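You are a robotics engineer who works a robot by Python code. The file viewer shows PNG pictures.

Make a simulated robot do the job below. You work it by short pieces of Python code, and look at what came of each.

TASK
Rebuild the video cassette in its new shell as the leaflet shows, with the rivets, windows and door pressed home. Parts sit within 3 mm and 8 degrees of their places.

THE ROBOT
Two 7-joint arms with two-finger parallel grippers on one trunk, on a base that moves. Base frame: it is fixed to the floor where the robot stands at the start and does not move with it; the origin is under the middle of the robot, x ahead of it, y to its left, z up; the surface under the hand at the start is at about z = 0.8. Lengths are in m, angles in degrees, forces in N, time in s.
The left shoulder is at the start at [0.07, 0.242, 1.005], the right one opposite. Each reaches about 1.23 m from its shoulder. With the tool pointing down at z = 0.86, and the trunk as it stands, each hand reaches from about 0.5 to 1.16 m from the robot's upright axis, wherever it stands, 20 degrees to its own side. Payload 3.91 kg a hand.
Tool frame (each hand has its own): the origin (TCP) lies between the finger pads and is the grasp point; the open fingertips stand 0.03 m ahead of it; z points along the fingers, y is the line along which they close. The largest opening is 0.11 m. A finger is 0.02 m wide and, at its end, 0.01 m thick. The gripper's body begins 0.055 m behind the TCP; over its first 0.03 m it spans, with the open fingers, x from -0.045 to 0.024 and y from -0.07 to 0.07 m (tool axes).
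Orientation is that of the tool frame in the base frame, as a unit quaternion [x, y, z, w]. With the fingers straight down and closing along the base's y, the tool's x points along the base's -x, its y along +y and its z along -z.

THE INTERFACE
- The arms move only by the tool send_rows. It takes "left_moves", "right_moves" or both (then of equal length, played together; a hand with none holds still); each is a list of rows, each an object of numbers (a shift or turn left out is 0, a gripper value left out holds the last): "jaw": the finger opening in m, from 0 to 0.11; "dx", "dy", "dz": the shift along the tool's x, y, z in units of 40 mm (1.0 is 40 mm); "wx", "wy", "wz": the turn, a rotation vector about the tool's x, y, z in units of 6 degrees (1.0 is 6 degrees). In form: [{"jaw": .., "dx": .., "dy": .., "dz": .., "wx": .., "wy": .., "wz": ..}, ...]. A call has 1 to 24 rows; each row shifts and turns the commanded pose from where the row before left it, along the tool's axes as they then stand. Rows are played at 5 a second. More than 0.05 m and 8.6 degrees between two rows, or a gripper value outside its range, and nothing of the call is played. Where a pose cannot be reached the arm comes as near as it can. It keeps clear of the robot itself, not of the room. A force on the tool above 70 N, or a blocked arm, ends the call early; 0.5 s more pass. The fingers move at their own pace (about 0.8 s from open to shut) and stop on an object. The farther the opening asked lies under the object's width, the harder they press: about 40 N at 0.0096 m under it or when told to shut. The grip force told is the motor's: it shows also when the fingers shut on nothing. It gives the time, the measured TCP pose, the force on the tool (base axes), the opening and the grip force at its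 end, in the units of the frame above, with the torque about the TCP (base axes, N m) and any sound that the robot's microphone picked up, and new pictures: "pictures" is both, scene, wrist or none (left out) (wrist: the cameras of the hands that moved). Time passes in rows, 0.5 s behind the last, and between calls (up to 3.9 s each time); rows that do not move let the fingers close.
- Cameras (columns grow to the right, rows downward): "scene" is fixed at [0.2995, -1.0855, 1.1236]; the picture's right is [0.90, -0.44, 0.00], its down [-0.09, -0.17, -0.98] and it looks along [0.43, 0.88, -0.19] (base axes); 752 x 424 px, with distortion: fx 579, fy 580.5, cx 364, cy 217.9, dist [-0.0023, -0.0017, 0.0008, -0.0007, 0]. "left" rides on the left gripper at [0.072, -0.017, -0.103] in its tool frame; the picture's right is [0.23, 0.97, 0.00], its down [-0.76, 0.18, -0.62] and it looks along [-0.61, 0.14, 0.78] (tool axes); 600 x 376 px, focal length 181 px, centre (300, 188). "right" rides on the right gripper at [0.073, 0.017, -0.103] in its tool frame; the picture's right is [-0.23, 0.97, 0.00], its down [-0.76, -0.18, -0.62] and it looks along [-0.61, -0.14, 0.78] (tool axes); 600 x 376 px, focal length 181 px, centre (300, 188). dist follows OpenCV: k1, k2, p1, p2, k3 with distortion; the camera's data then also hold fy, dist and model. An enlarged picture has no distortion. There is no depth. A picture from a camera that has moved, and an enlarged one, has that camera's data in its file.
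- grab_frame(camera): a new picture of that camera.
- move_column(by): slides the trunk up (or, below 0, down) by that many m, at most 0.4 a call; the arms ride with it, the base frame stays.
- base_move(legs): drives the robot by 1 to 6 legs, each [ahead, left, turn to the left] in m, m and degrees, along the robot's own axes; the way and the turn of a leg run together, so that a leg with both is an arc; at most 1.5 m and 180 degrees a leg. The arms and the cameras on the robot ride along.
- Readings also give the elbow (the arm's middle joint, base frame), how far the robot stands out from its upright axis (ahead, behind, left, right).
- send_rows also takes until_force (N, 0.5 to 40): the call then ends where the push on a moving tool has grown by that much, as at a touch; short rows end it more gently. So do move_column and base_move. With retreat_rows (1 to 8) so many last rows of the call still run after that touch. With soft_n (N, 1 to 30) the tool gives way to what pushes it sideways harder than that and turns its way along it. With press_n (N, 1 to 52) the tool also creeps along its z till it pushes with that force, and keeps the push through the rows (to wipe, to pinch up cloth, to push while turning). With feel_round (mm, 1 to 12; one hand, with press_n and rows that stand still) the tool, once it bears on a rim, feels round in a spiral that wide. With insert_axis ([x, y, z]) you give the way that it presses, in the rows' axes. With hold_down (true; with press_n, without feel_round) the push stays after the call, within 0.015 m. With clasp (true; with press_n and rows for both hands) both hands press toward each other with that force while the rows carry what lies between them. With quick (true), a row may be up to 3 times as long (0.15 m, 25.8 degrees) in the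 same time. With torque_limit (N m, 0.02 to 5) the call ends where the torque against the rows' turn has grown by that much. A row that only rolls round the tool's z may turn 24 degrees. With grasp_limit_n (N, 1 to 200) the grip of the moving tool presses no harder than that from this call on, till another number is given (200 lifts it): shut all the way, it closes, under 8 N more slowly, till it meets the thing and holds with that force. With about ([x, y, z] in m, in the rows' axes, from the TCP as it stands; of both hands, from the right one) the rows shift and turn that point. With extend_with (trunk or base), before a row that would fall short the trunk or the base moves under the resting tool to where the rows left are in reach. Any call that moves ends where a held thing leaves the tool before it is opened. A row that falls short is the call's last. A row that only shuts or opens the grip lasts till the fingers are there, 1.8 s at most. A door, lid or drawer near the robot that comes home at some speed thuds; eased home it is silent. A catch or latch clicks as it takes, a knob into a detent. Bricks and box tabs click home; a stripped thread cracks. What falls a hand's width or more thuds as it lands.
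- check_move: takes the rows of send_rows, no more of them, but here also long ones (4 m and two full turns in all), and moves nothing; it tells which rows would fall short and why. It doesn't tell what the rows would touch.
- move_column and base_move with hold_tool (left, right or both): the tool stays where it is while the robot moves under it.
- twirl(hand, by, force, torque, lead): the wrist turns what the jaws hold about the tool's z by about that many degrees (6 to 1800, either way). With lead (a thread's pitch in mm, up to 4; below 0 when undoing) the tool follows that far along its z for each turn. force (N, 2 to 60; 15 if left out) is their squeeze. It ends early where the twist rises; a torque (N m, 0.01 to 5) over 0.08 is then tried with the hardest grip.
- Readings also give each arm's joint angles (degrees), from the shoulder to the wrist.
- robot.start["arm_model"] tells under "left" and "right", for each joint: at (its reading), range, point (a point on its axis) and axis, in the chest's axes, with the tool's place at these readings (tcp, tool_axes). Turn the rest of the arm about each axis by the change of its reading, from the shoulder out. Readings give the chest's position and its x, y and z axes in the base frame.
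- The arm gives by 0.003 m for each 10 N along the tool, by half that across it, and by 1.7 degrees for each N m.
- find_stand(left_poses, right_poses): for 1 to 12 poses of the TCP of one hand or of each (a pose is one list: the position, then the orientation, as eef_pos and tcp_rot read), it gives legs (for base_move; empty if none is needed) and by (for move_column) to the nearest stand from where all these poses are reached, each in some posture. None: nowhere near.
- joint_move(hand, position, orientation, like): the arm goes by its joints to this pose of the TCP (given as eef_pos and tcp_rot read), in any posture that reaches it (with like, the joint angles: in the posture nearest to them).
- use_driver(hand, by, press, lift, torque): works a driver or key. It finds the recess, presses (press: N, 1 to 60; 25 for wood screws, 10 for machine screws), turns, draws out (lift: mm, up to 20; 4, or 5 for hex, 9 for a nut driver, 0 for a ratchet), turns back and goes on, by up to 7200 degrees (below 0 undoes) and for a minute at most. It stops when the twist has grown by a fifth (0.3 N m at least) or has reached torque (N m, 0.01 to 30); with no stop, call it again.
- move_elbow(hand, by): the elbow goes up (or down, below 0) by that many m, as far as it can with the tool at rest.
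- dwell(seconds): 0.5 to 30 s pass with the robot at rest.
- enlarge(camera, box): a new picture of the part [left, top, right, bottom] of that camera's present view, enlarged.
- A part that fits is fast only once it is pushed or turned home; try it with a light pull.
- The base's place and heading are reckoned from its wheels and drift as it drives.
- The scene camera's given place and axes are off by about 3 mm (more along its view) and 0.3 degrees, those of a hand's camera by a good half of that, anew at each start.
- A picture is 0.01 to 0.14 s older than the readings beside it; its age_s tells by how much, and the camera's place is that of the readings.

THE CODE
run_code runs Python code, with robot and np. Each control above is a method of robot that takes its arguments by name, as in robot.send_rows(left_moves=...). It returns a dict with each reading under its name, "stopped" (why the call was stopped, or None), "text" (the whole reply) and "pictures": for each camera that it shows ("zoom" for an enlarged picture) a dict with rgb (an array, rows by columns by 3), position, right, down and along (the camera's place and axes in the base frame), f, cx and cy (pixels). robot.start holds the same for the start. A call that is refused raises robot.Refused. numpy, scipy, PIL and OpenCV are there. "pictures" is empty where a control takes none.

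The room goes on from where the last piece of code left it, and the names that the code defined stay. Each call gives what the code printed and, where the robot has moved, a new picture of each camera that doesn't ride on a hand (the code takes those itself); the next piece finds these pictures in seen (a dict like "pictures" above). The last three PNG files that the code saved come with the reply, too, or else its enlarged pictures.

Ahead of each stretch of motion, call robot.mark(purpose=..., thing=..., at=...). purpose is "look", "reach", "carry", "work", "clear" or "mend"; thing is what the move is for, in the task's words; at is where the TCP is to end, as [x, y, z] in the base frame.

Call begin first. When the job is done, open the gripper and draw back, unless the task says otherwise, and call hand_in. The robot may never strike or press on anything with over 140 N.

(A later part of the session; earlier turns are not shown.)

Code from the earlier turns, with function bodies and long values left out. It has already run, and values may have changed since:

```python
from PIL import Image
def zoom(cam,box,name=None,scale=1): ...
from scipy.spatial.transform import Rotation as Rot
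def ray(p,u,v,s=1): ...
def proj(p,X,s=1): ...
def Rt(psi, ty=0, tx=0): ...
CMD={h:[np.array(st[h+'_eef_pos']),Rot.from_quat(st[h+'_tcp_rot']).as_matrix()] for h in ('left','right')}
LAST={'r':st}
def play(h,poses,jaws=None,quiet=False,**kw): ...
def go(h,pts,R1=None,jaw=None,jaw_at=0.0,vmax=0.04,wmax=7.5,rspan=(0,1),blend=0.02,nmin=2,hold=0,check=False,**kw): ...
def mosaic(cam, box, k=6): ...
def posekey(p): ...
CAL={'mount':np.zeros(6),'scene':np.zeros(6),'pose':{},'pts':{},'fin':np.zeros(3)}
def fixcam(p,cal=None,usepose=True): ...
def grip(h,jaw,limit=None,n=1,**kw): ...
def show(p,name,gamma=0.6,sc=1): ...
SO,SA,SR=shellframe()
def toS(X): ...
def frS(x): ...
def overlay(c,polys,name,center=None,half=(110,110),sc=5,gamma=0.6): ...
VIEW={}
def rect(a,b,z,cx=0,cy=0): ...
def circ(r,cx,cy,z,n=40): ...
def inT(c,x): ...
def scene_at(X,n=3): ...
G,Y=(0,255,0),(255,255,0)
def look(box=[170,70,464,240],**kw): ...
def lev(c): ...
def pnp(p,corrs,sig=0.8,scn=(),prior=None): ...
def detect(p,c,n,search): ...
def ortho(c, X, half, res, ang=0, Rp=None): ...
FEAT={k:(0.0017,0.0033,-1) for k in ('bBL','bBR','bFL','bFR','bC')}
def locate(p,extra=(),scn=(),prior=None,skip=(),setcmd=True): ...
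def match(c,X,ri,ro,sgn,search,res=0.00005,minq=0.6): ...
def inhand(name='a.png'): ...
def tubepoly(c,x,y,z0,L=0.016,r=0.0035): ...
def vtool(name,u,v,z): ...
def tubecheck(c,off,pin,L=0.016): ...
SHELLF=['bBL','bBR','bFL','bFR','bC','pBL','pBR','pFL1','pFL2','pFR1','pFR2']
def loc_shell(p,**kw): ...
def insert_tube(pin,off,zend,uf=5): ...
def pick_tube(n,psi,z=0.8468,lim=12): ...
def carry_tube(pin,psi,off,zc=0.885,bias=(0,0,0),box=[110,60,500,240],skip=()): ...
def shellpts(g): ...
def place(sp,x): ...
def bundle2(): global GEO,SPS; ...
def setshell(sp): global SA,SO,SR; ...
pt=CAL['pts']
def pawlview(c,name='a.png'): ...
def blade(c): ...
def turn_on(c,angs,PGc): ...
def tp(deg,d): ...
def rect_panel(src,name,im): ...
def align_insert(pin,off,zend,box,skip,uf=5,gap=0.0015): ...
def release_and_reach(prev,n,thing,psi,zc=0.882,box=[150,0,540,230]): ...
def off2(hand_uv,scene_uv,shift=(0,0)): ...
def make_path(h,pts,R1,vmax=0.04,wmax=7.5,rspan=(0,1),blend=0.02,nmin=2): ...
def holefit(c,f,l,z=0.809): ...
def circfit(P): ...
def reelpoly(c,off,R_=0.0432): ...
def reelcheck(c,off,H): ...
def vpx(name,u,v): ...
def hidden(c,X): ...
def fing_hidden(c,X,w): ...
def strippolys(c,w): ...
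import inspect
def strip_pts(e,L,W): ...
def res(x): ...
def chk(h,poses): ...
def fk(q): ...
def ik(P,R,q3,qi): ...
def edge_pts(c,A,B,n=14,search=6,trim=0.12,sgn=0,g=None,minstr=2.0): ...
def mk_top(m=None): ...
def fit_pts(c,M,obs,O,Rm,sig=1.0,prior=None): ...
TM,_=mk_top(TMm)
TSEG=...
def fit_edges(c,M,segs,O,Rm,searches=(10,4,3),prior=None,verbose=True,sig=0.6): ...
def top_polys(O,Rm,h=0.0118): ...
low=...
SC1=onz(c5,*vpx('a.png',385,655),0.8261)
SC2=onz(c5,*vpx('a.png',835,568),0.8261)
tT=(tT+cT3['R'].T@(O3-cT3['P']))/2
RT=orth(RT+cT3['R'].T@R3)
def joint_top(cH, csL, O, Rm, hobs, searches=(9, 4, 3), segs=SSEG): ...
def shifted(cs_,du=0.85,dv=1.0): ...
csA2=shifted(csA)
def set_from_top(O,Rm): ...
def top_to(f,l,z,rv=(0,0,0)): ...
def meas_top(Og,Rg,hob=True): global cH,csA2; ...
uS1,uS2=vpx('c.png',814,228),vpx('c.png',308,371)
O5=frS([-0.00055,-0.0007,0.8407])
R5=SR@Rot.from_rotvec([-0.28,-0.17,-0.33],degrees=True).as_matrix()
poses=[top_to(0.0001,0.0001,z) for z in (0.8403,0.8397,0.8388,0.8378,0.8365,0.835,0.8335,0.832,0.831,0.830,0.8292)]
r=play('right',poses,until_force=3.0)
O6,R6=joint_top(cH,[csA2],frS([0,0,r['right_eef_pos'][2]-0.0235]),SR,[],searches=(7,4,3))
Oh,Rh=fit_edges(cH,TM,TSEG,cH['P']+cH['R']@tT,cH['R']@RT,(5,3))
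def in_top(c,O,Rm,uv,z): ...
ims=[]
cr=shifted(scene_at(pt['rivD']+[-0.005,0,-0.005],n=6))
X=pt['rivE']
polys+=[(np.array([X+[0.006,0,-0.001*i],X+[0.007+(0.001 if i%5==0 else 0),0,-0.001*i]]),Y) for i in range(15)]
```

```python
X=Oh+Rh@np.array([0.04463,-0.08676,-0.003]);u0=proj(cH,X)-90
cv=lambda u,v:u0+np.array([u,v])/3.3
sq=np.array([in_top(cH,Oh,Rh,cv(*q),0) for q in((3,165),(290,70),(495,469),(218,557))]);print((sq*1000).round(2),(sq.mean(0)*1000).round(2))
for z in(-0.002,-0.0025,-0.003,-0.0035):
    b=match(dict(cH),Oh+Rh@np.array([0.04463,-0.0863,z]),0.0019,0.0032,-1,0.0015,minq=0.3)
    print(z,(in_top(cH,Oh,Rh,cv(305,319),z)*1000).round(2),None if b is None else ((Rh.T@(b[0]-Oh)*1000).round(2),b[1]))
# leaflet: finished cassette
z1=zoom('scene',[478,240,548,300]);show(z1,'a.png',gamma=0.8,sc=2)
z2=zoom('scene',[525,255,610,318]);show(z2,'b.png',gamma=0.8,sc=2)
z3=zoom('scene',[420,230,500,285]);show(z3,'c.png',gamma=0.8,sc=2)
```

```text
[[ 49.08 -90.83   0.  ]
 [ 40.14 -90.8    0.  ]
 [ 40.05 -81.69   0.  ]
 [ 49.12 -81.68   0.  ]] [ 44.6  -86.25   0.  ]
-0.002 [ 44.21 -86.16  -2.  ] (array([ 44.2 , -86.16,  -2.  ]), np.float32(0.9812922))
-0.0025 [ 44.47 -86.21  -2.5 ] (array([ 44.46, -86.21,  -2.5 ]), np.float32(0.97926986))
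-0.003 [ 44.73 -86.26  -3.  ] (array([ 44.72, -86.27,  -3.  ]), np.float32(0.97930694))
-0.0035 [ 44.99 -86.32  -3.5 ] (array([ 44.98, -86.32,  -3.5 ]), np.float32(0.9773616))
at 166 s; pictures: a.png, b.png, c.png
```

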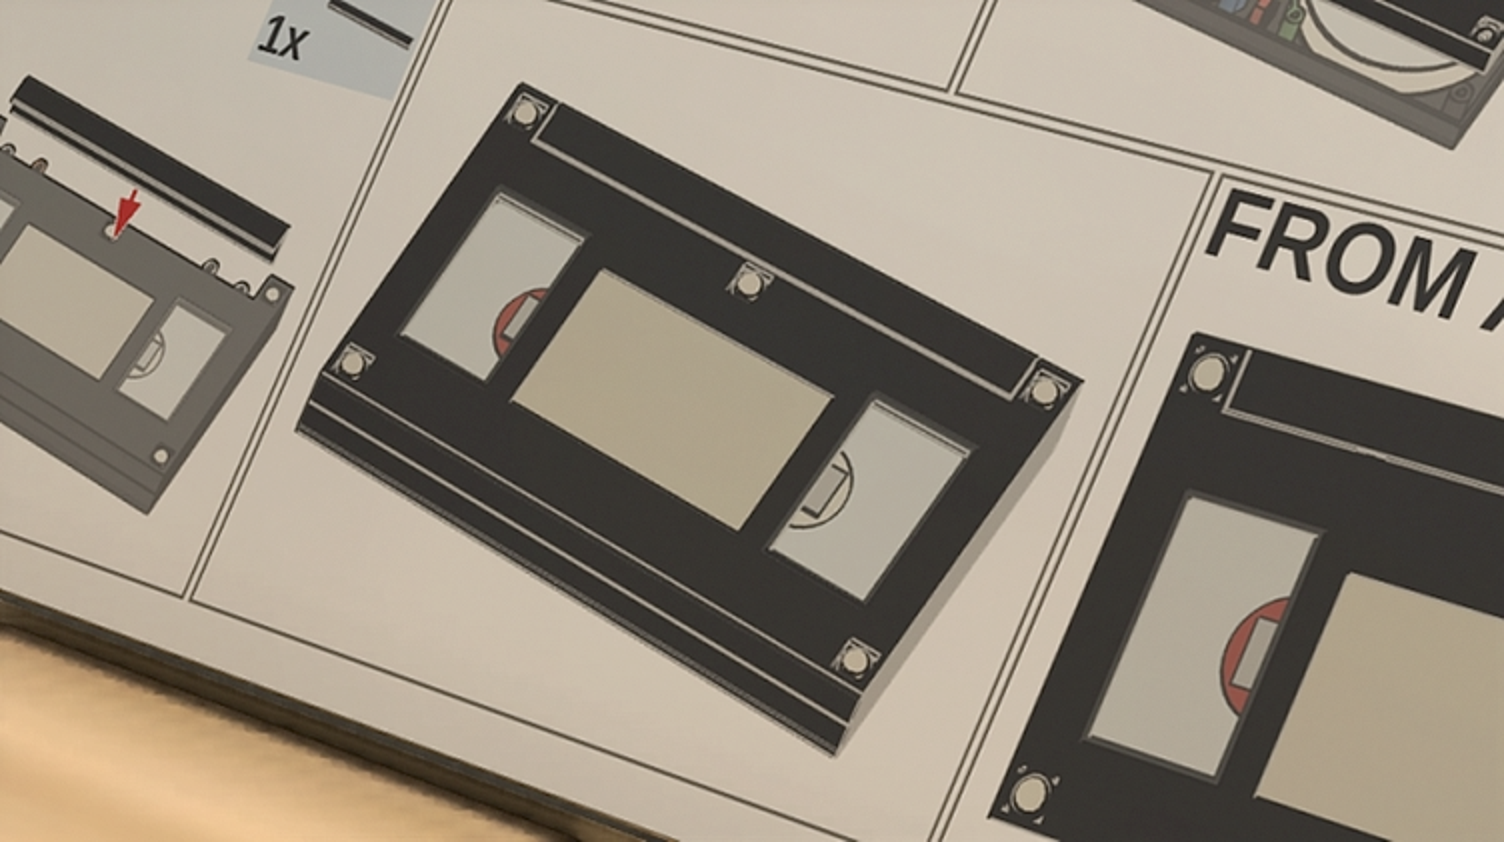

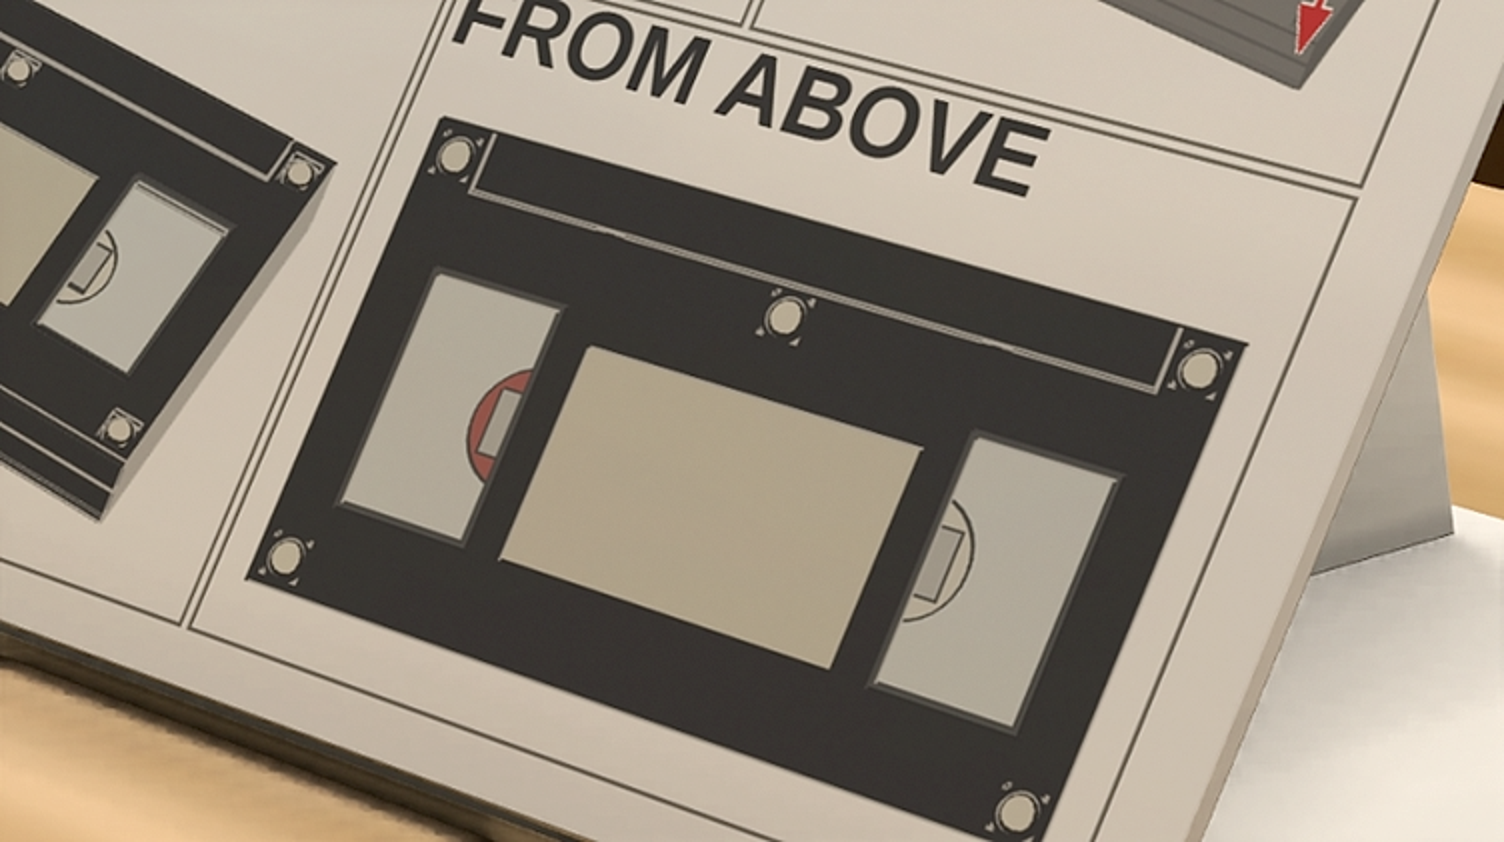

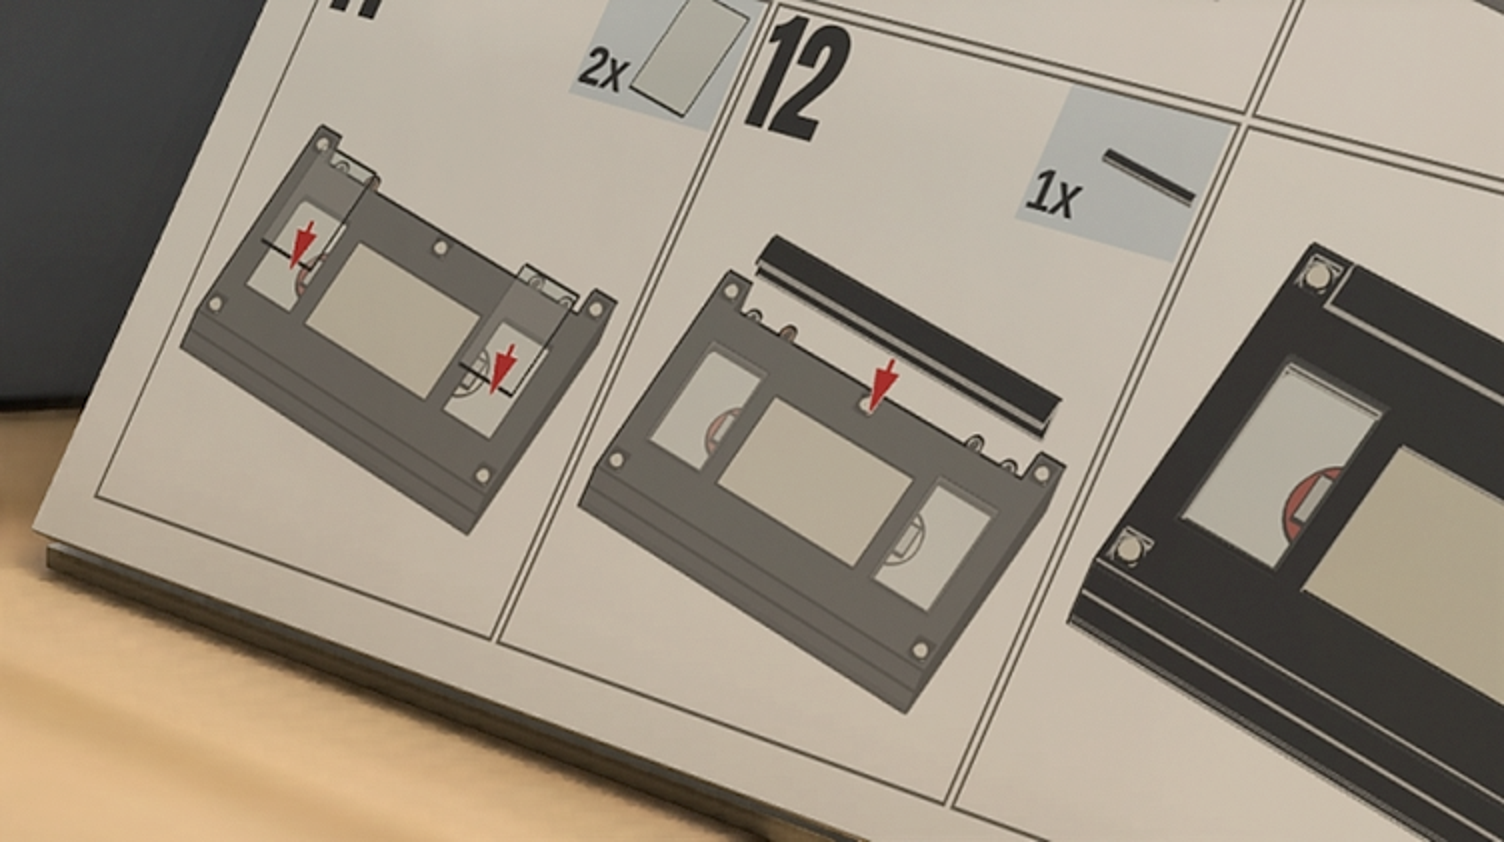

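```python
set_from_top(frS([0.0001,0,0.8315]),R6)
P0,R_=CMD['right'][0].copy(),CMD['right'][1].copy()
robot.mark(purpose='clear',thing='top shell',at=(P0+[0,0,0.025]).round(4).tolist())
r=play('right',[(P0,R_),(P0,R_),(P0+[0,0,0.001],R_),(P0+[0,0,0.009],R_),(P0+[0,0,0.022],R_)],[0.094,0.098,0.1,0.1,0.1],grasp_limit_n=200)
RR=Rt(SA-180)
ZG=0.8474
X=pt['rivA'];Pg=np.array([X[0],X[1],ZG])
robot.mark(purpose='reach',thing='rivet',at=Pg.round(4).tolist())
r=go('right',[P0+[0.01,-0.012,0.036],Pg+[-0.012,0.015,0.03],Pg+[0,0,0.007]],RR,jaw=0.016,jaw_at=0.15,vmax=0.03,wmax=8,blend=0.02,hold=1,rspan=(0,0.92))
p=mosaic('right',(130,0,470,240));pR1=p
c=locate(p,skip=SHELLF)
show(p,'a.png',sc=0.65)
cs=shifted(scene_at(np.array([0.522,-0.15,0.825]),n=6));show(cs,'b.png',sc=2)
```

```text
t 168.3 stopped None pos [ 0.5067 -0.1389  0.8765] err mm [-0.9 -0.9  0.4] rot err [ 0.85 -0.1  -0.01] F [-0.3, -0.3, 0.6] w 0.1006 gf 0.0
   joints [112.2, 49.5, -103.0, 137.6, -77.2, 82.1, 169.2] elbow [0.4211, -0.6299, 1.1337] chest [0.0107, -0.001, 0.9962]
   >> right joints allow a turn about the tool's z of [0.0, -340.0]
   >> right joints allow a turn about the tool's z of [0.0, -340.0]
t 172.5 stopped None pos [ 0.6316 -0.2944  0.8526] err mm [ 0.1 -1.  -1.8] rot err [ 0.58 -0.08 -0.47] F [-0.3, 0.6, 0.5] w 0.0162 gf 0.0
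   joints [105.3, 63.0, -101.3, 123.8, -83.3, 87.4, 54.1] elbow [0.3385, -0.7077, 1.062] chest [0.0108, -0.0011, 0.9941]
   >> right joints allow a turn about the tool's z of [120.0, -220.0]
   >> right joints allow a turn about the tool's z of [120.0, -220.0]
['rivB', 'rivC', 'rivD', 'rivE'] pnp n 4 dP [ 0.38  2.64 -0.72] sd [0.16 0.13 0.27] dR [-0.04 -0.06  0.01] res [ 0.9  0.  -1.7 -0.3 -1.3  0.1  1.5  0.1]
true TCP in shell [ 100.76 -168.    852.39] vs cmd [ 1.11 -0.24 -2.01] yaw -174.0 zaxis [ 0.0064  0.0113 -0.9999]
at 173 s; pictures: scene, a.png, b.png
```

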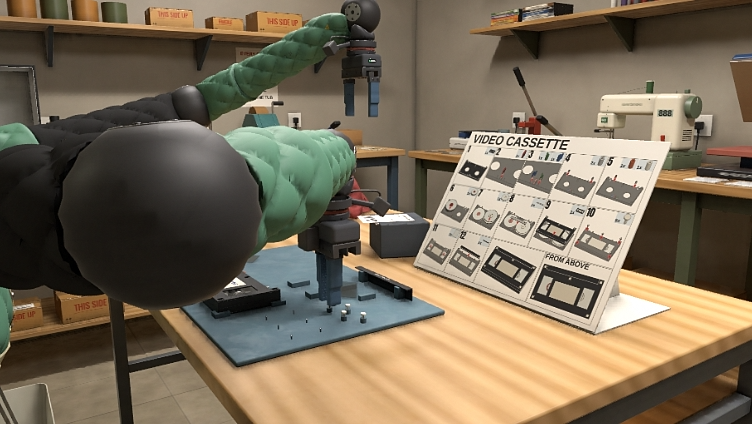

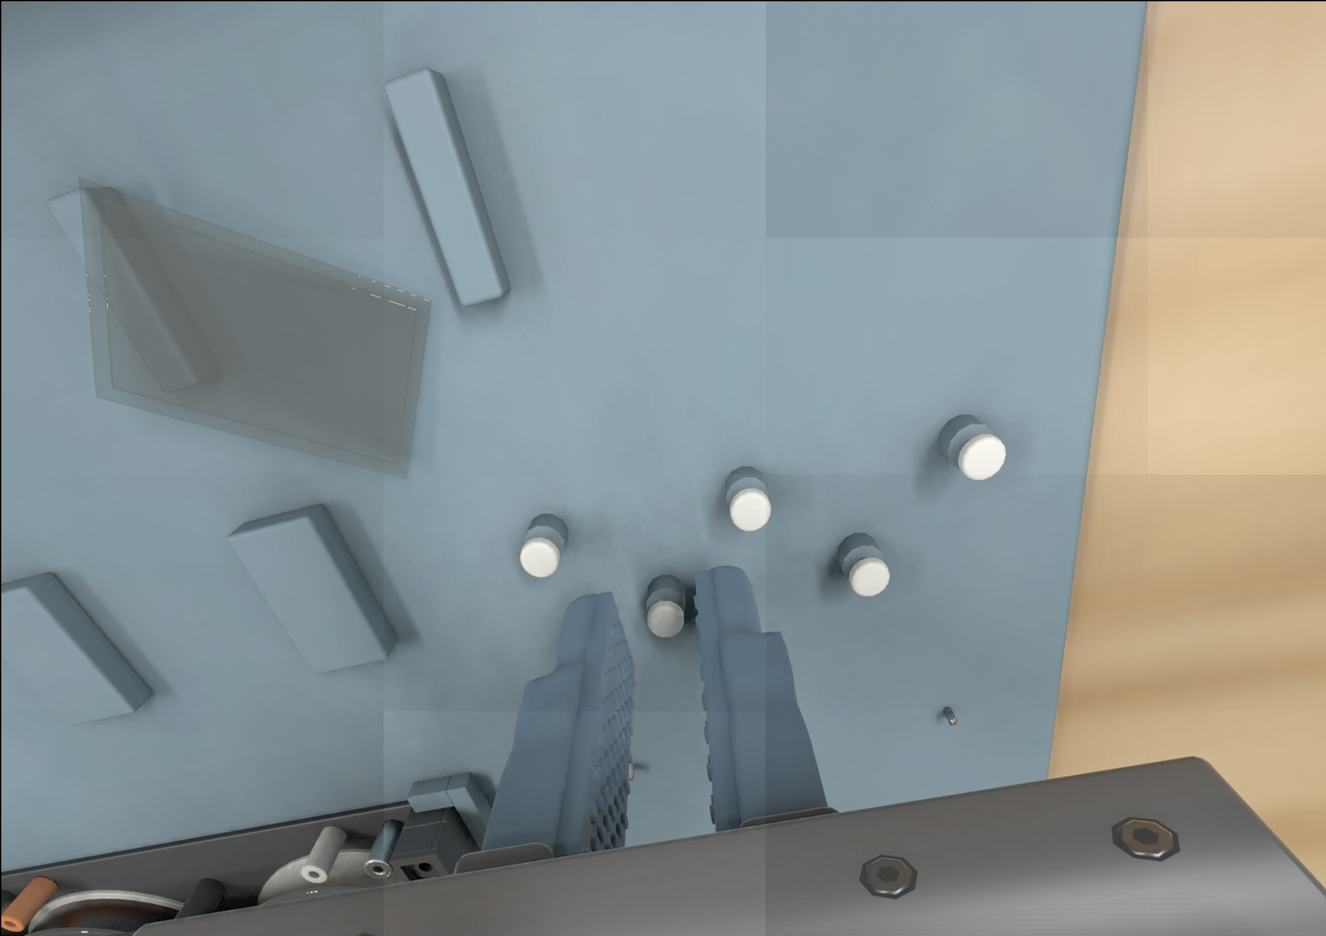

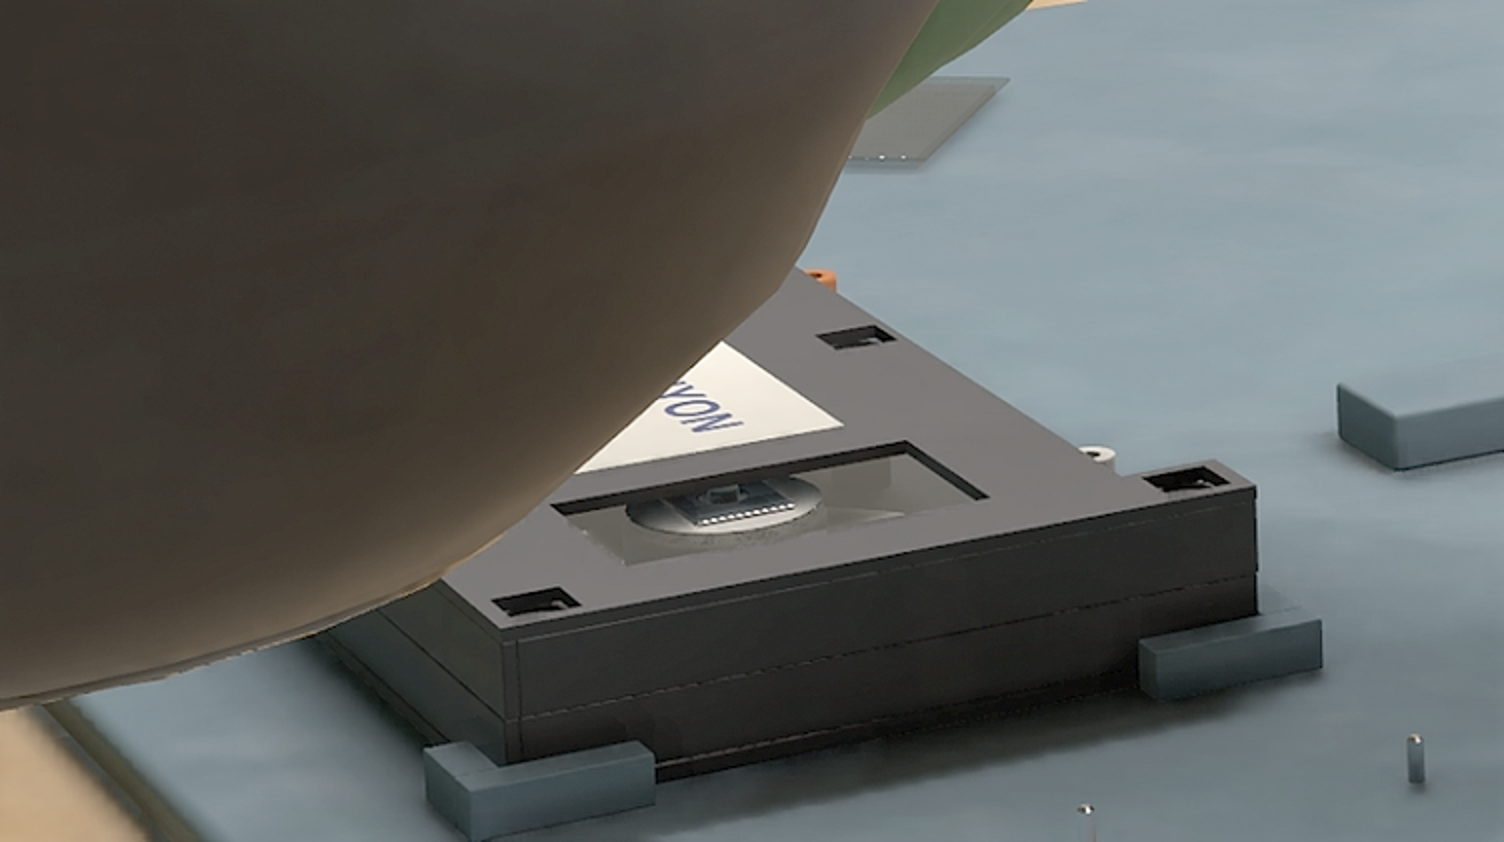

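```python
polys=[(circ(0.004,*pt[k]),G) for k in('rivA','rivB','rivC','rivD','rivE')]
overlay(c,polys,'a.png',center=proj(c,pt['rivA'])+[150,-100],half=(420,220),sc=2)
cs=shifted(scene_at(pt['rivA']+[0.01,0,0],n=4))
w=LAST['r']['right_grip_width']
polys+=[(inT(c,[[sx*0.0096,sy*(w/2+0.0005),0.0295]]),Y) for sx in(-1,1) for sy in(-1,1)]
overlay(cs,polys,'b.png',center=proj(cs,pt['rivA']+[0.008,0,0]),half=(130,80),sc=5)
print(c['R'].T@(pt['rivA']-c['P']))
```

```text
[-0.0014  0.0001  0.0321]
at 173 s; pictures: a.png, b.png
```

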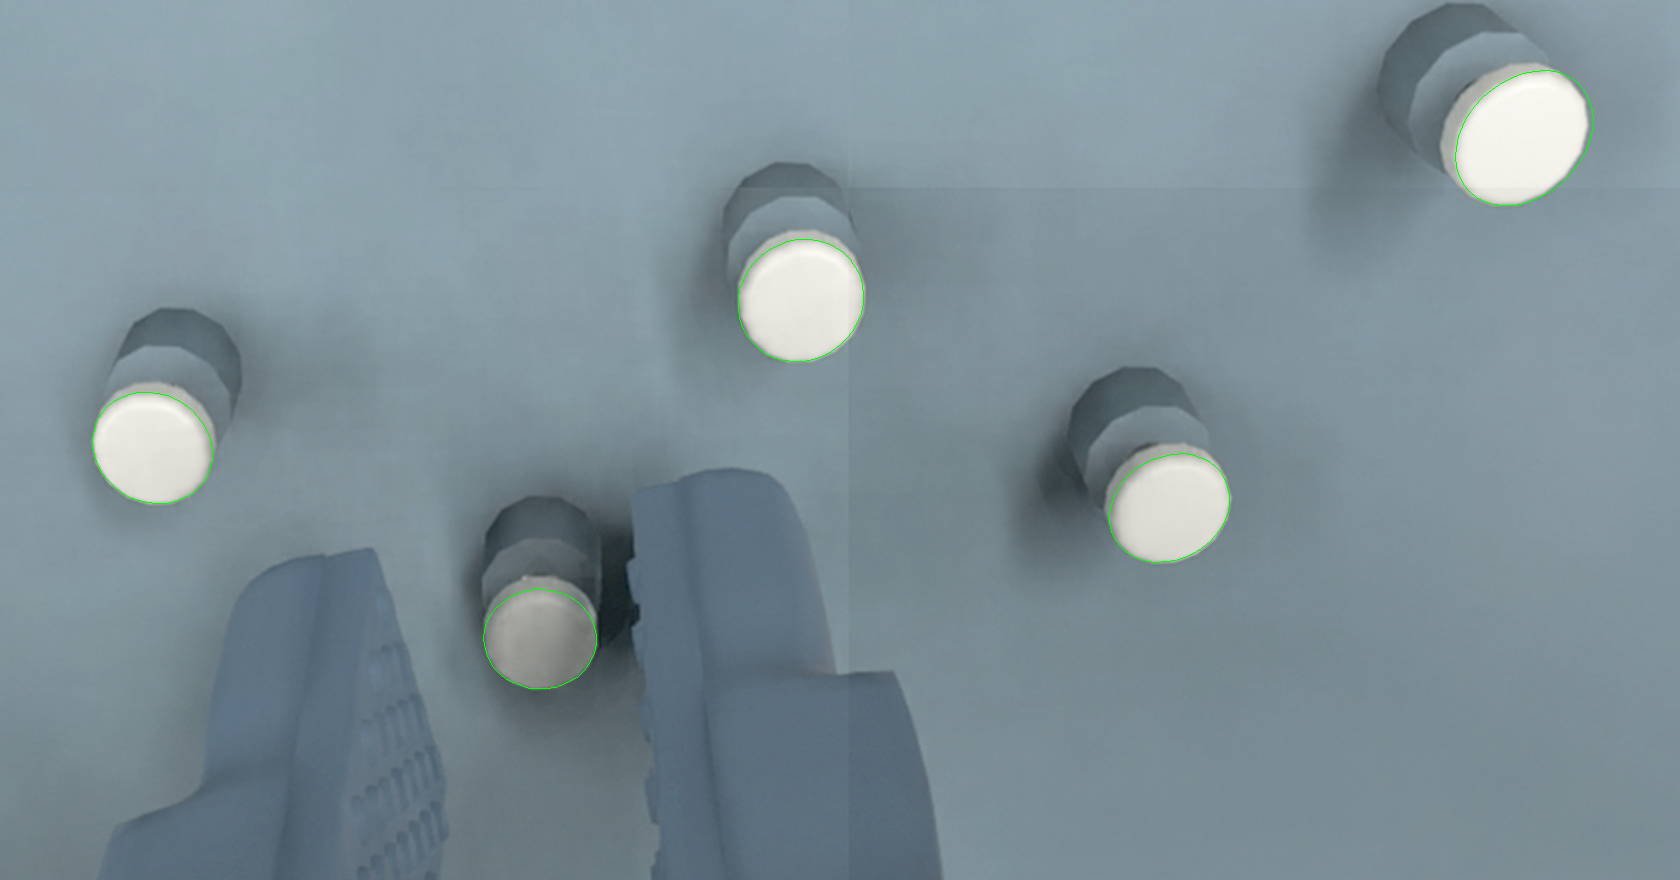

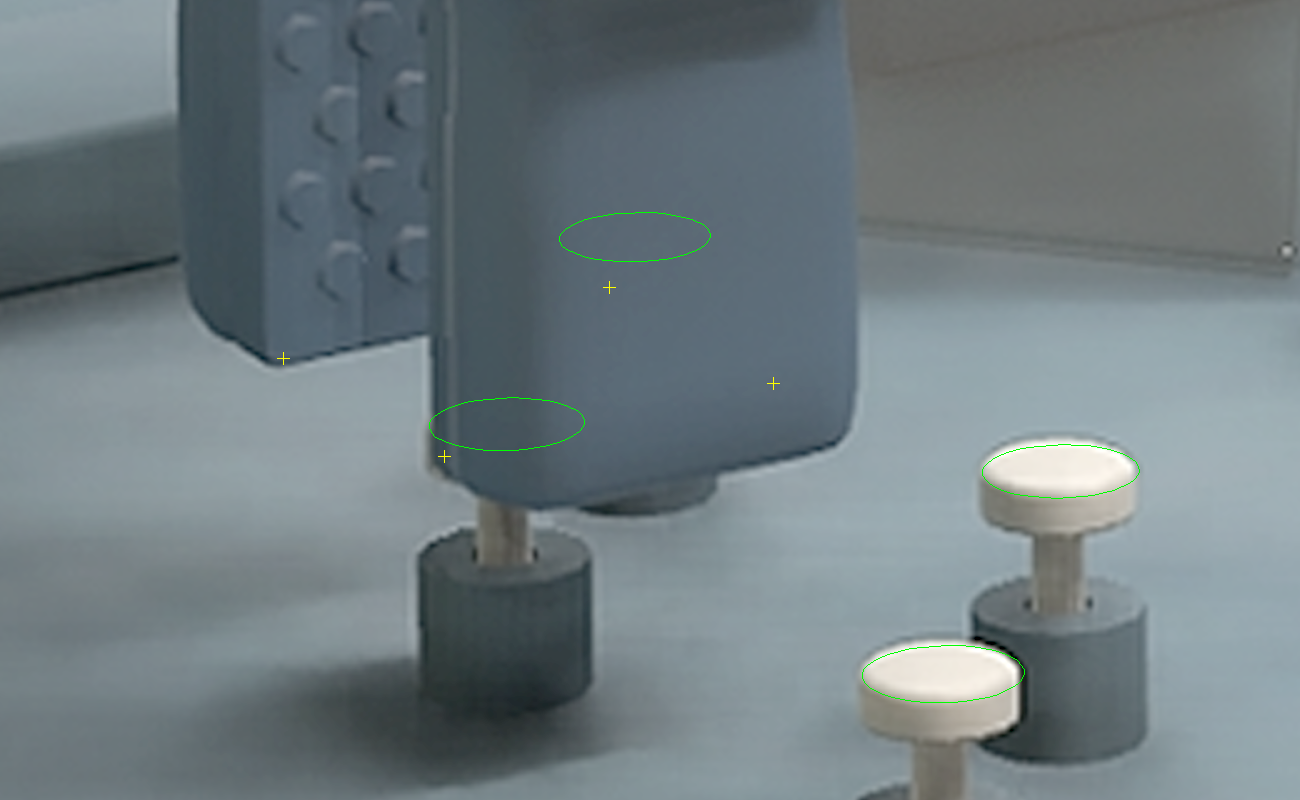

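```python
HOLE={'FR':(0.04463,-0.08676),'BR':(-0.04463,-0.08676),'C':(0.03209,0.0),'FL':(0.04463,0.08676),'BL':(-0.04463,0.08676)}
ZT=0.8312
def pick_riv(name,hole,look=True,dz=0.0):
    X=pt[name];Pg=np.array([X[0],X[1],ZG+dz])
    r=play('right',[(Pg+[0,0,0.002],RR),(Pg,RR),(Pg,RR)],[0.013,0.0115,0.0115],quiet=True)
    r=grip('right',0.0,limit=14,n=2)
    FEAT.pop(name,None)
    if not 0.006<r['right_grip_width']<0.009: print('no grip');return r
    robot.mark(purpose='carry',thing='rivet',at=frS([*HOLE[hole],0.863]).round(4).tolist())
    return r
r=pick_riv('rivA','FR')
P0=CMD['right'][0].copy()
r=play('right',[(P0+[0,0,d],RR) for d in (0.002,0.006,0.011,0.018,0.026)])
p=mosaic('right',(130,0,470,240));pR2=p
c=locate(p,skip=SHELLF)
overlay(c,[],'a.png',center=proj(c,inT(c,[0,0,0.032])),half=(110,110),sc=4.5)
cs=shifted(scene_at(inT(c,[0,0,0.035]),n=4))
w=r['right_grip_width']
polys=[(inT(c,[[sx*0.0096,sy*(w/2+0.0005),0.030]]),Y) for sx in(-1,1) for sy in(-1,1)]+[(inT(c,[[0,0,0.027],[0,0,0.041]]),G)]
overlay(cs,polys,'b.png',center=proj(cs,inT(c,[0,0,0.035])),half=(80,60),sc=7)
```

```text
t 174.2 stopped None pos [ 0.6297 -0.2936  0.8495] err mm [-1.8 -0.2  2.1] rot err [ 0.13 -0.22 -0.01] F [-0.7, -0.8, 1.6] w 0.006 gf 29.5
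   joints [105.0, 63.0, -101.5, 124.1, -84.0, 87.4, 53.9] elbow [0.3398, -0.7085, 1.06] chest [0.0106, -0.0011, 0.9941]
   >> right joints allow a turn about the tool's z of [120.0, -220.0]
   >> right_mean force [-0.1, -0.54, 0.95]
   >> right joints allow a turn about the tool's z of [120.0, -220.0]
no grip
t 175.8 stopped None pos [ 0.6316 -0.2944  0.8738] err mm [ 0.1 -1.   0.4] rot err [ 0.13 -0.22 -0.01] F [-0.6, -0.4, -0.6] w 0.006 gf 29.6
   joints [107.3, 62.8, -101.0, 123.7, -81.7, 88.9, 53.7] elbow [0.3403, -0.7086, 1.0729] chest [0.0108, -0.0011, 0.9937]
   >> right joints allow a turn about the tool's z of [120.0, -220.0]
   >> right joints allow a turn about the tool's z of [120.0, -220.0]
['rivB', 'rivC', 'rivD', 'rivE'] pnp n 4 dP [-0.24  1.38 -0.69] sd [0.2  0.18 0.32] dR [-0.01 -0.03 -0.03] res [ 0.9 -0.3 -1.4 -0.5 -1.1  0.8  1.2  0. ]
true TCP in shell [  99.62 -168.04  873.01] vs cmd [-0.03 -0.29 -0.39] yaw -173.52 zaxis [ 0.0064  0.0036 -1.    ]
at 176 s; pictures: scene, a.png, b.png
```

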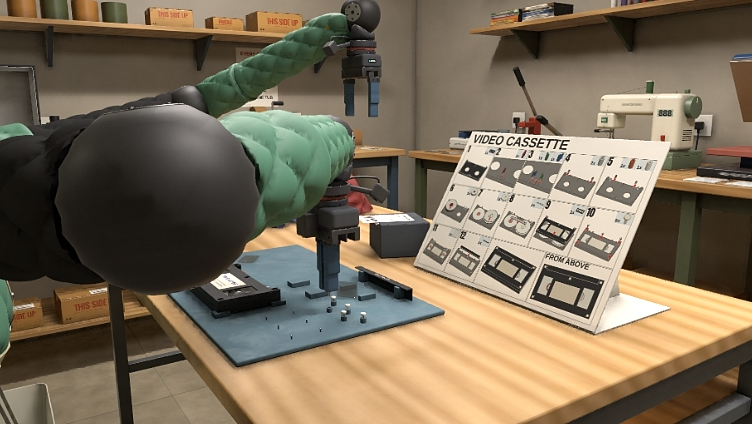

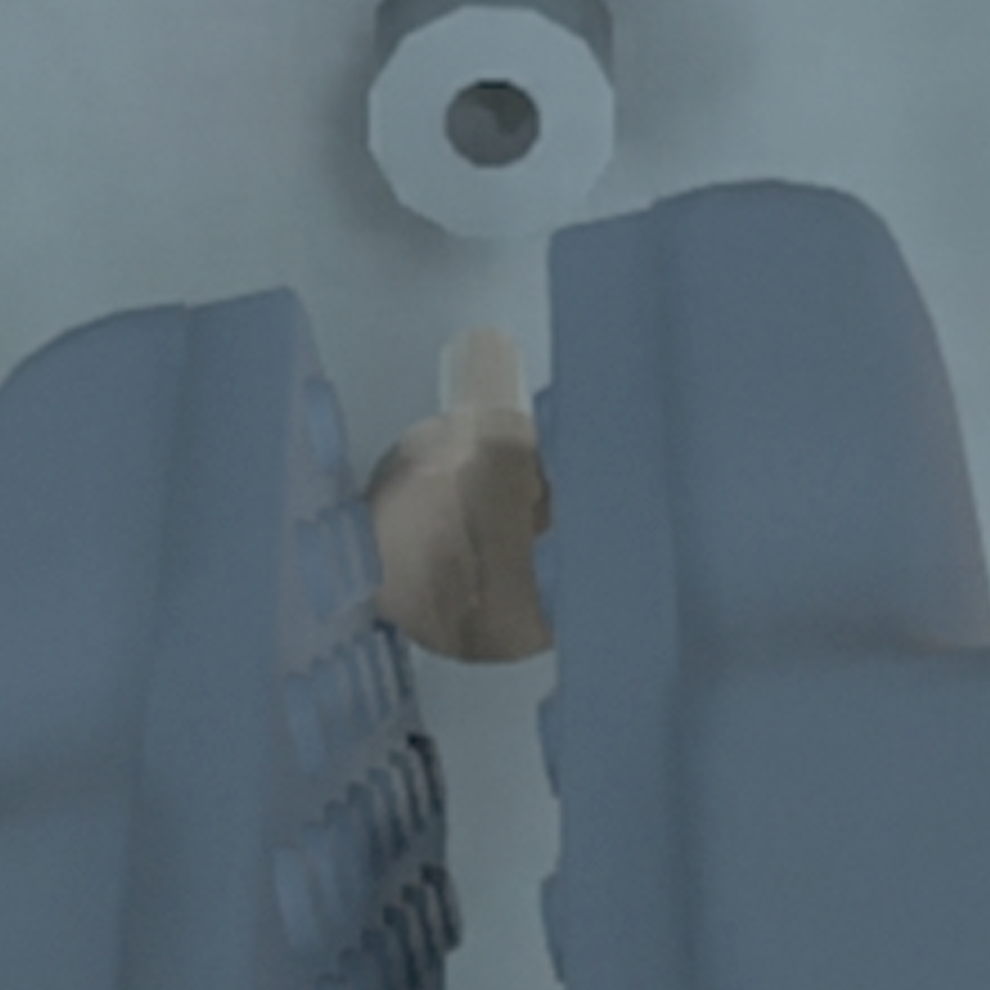

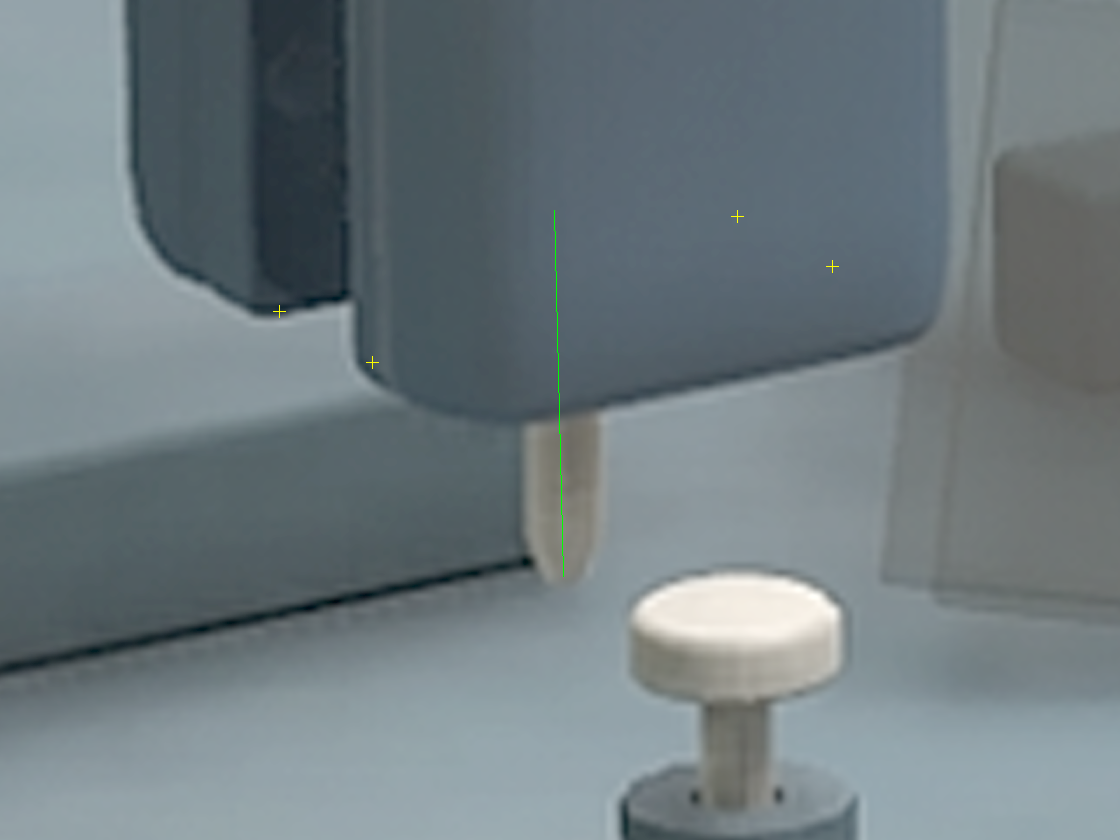

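```python
tip=vtool('a.png',484,346,0.0411);print('tip',tip*1000)
head=vtool('a.png',482,545,0.027);print('head',head*1000)
def carry_riv(hole,tip,lift=False):
    P0=CMD['right'][0].copy()
    Ph=frS([*HOLE[hole],ZT+0.0025])-RR@tip
    robot.mark(purpose='carry',thing='rivet',at=(Ph-[0,0,0.012]).round(4).tolist())
    d=Ph-P0;d[2]=0;u=d/np.linalg.norm(d)
    a=P0+u*0.02;a[2]=0.886;b=Ph-u*0.015;b[2]=0.886
    pts_=[a,b,Ph]
    if lift: pts_=[P0+[0,0,0.018]]+pts_
    return go('right',pts_,RR,vmax=0.03,blend=0.012,hold=1)
r=carry_riv('FR',tip)
p=mosaic('right',(100,40,420,240));pR3=p
c=fixcam(p);show(p,'a.png',sc=0.7)
overlay(c,[],'c.png',center=proj(c,inT(c,[0,0,0.04])),half=(110,110),sc=4.5)
cs=shifted(scene_at(inT(c,[0,0,0.04]),n=4));show(cs,'b.png',sc=1.5)
```

```text
tip [ 0.4894 -0.2398 41.1   ]
head [ 1.145  -0.1476 27.    ]
t 177.5 stopped None pos [ 0.5658 -0.2199  0.8775] err mm [-1.7 -0.7  2.7] rot err [-0.02  0.34  0.1 ] F [-1.1, -0.7, 0.6] w 0.006 gf 29.4
   joints [107.3, 58.3, -100.4, 132.0, -80.5, 87.4, 66.3] elbow [0.3738, -0.6812, 1.0909] chest [0.0093, -0.0014, 1.0036]
   >> right joints allow a turn about the tool's z of [110.0, -230.0]
   >> right joints allow a turn about the tool's z of [110.0, -230.0]
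at 178 s; pictures: scene, a.png, c.png, b.png
```

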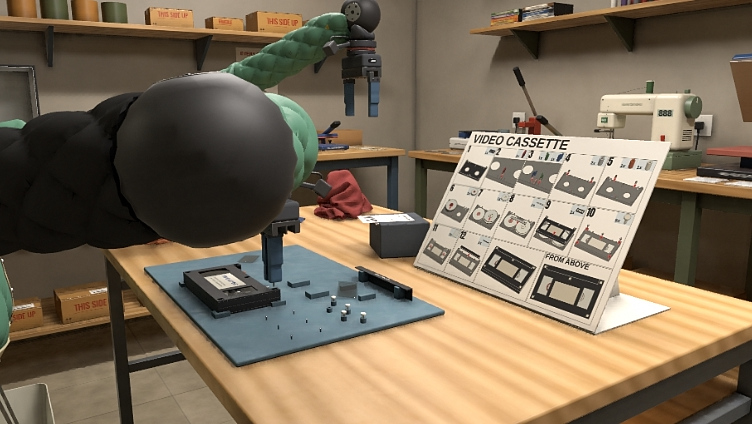

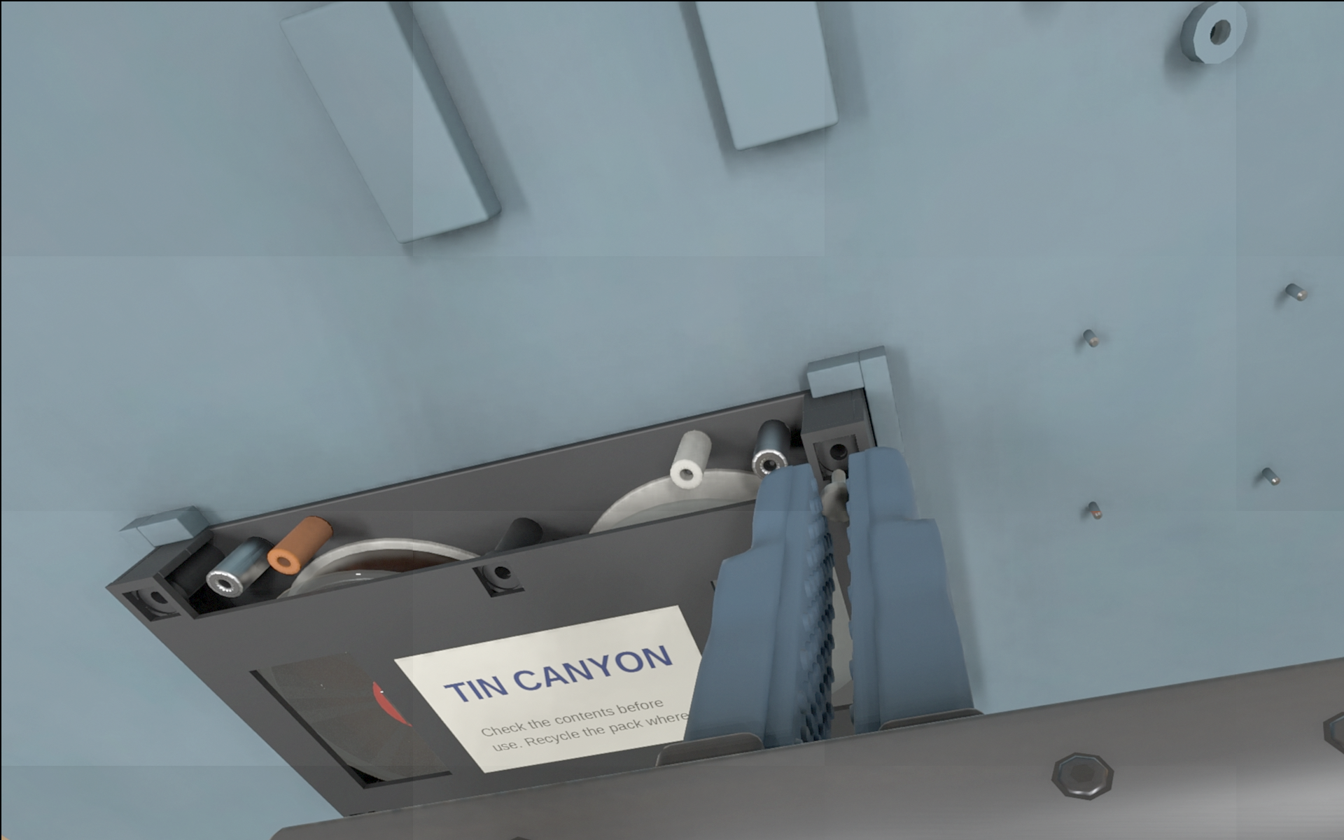

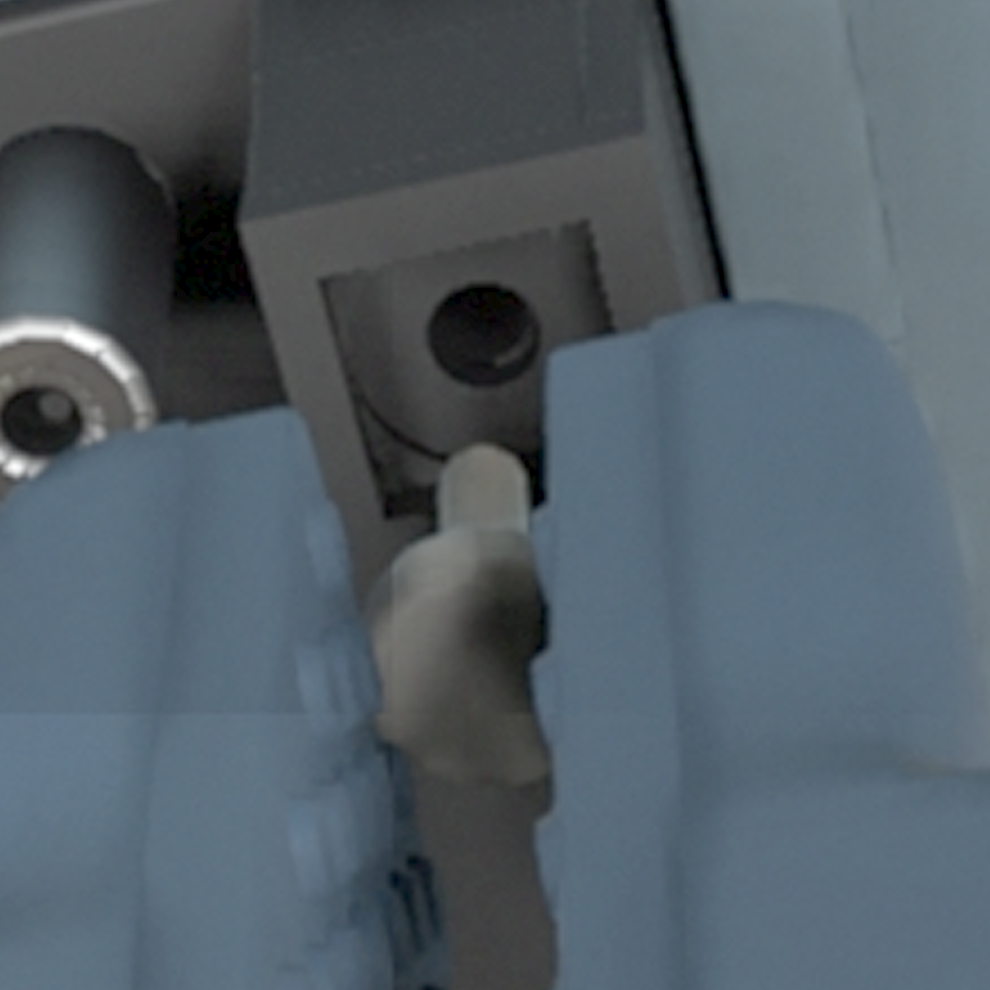

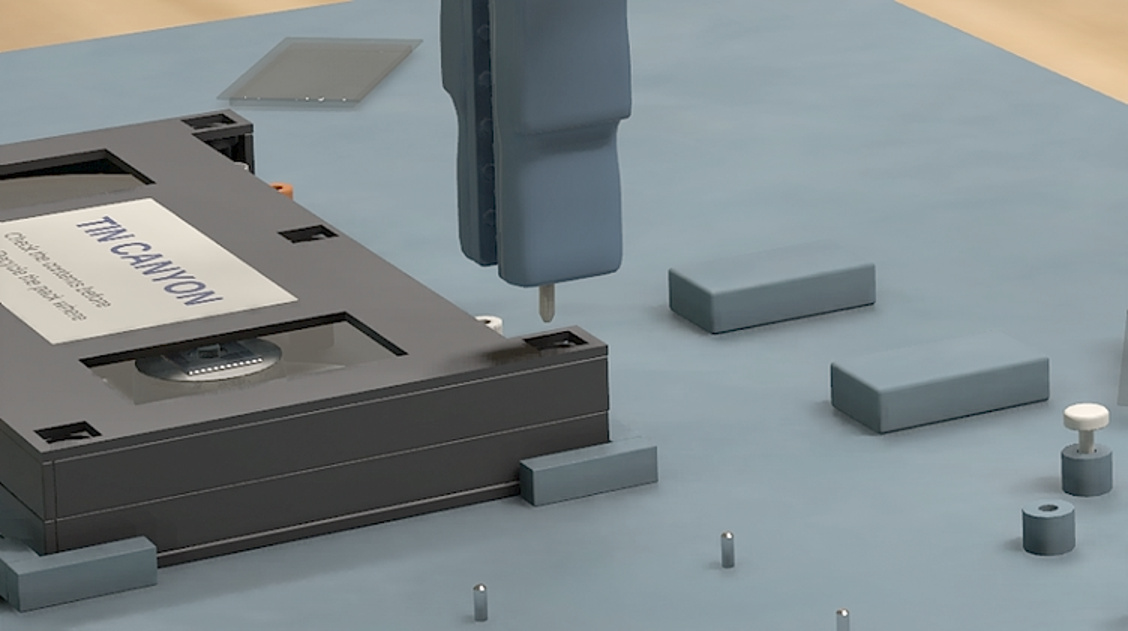

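```python
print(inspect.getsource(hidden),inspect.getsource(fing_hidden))
ZP=ZT-0.00275
for k,v in HOLE.items(): pt['h'+k]=frS([*v,ZP])
def loc_holes(p,names,extra=(),scn=(),search=0.0035,setcmd=True):
    CAL['pose'].pop(posekey(p),None);c=fixcam(p)
    for it,sr in enumerate((search,0.0007)):
        cs_=list(extra);used=[]
        for n in names:
            X=pt[n]
            if hidden(c,X): continue
            ri,ro,sg=(0.0019,0.0028,-1) if n[0]=='h' else (0.0038,0.0047,1)
            b=match(c,X,ri,ro,sg,sr,minq=0.7)
            if b is not None: cs_.append((X,proj(c,b[0])));used.append((n,round(float(b[1]),2)))
        if it: print(used)
        c=pnp(p,cs_,scn=scn)
    if setcmd: CMD['right']=[c['P'].copy(),c['R'].copy()]
    return c
c=loc_holes(pR3,['hFR','hC','hFL'])
print('tip-hole',((inT(c,tip)-pt['hFR'])@SR*1000).round(2))
def riv_views(c,cs,hole,tip):
    H=pt['h'+hole];T=inT(c,tip)
    a=overlay(c,[(circ(0.0019,*H),G),(circ(0.0008,*T),Y)],None,center=proj(c,inT(c,[0,0,0.04])),half=(70,80),sc=5)
    sq=np.array([H+[0,0,0.00275]+SR@np.array([a_,b_,0]) for a_,b_ in((.0045,.0045),(.0045,-.0045),(-.0045,-.0045),(-.0045,.0045),(.0045,.0045))])
    VIEW['h']=VIEW[None]
    b=overlay(cs,[(sq,G),(circ(0.0008,*T),Y)],None,center=proj(cs,(T+H)/2+[0,0,0.003]),half=(45,40),sc=10)
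    VIEW['s']=VIEW[None]
    Image.fromarray(np.hstack([np.array(a),np.array(b)])).save('a.png')
riv_views(c,cs,'FR',tip)
```

```text
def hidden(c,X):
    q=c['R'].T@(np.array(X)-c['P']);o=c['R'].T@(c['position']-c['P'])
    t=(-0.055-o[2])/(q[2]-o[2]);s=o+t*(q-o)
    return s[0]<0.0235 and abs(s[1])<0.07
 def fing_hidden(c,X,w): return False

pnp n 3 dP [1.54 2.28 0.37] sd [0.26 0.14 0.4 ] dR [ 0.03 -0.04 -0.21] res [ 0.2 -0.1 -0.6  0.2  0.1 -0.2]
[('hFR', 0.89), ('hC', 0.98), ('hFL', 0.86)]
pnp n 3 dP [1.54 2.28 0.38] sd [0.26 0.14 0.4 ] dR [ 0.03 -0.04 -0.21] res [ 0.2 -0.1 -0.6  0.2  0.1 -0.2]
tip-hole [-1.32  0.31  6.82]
at 178 s; pictures: a.png
```

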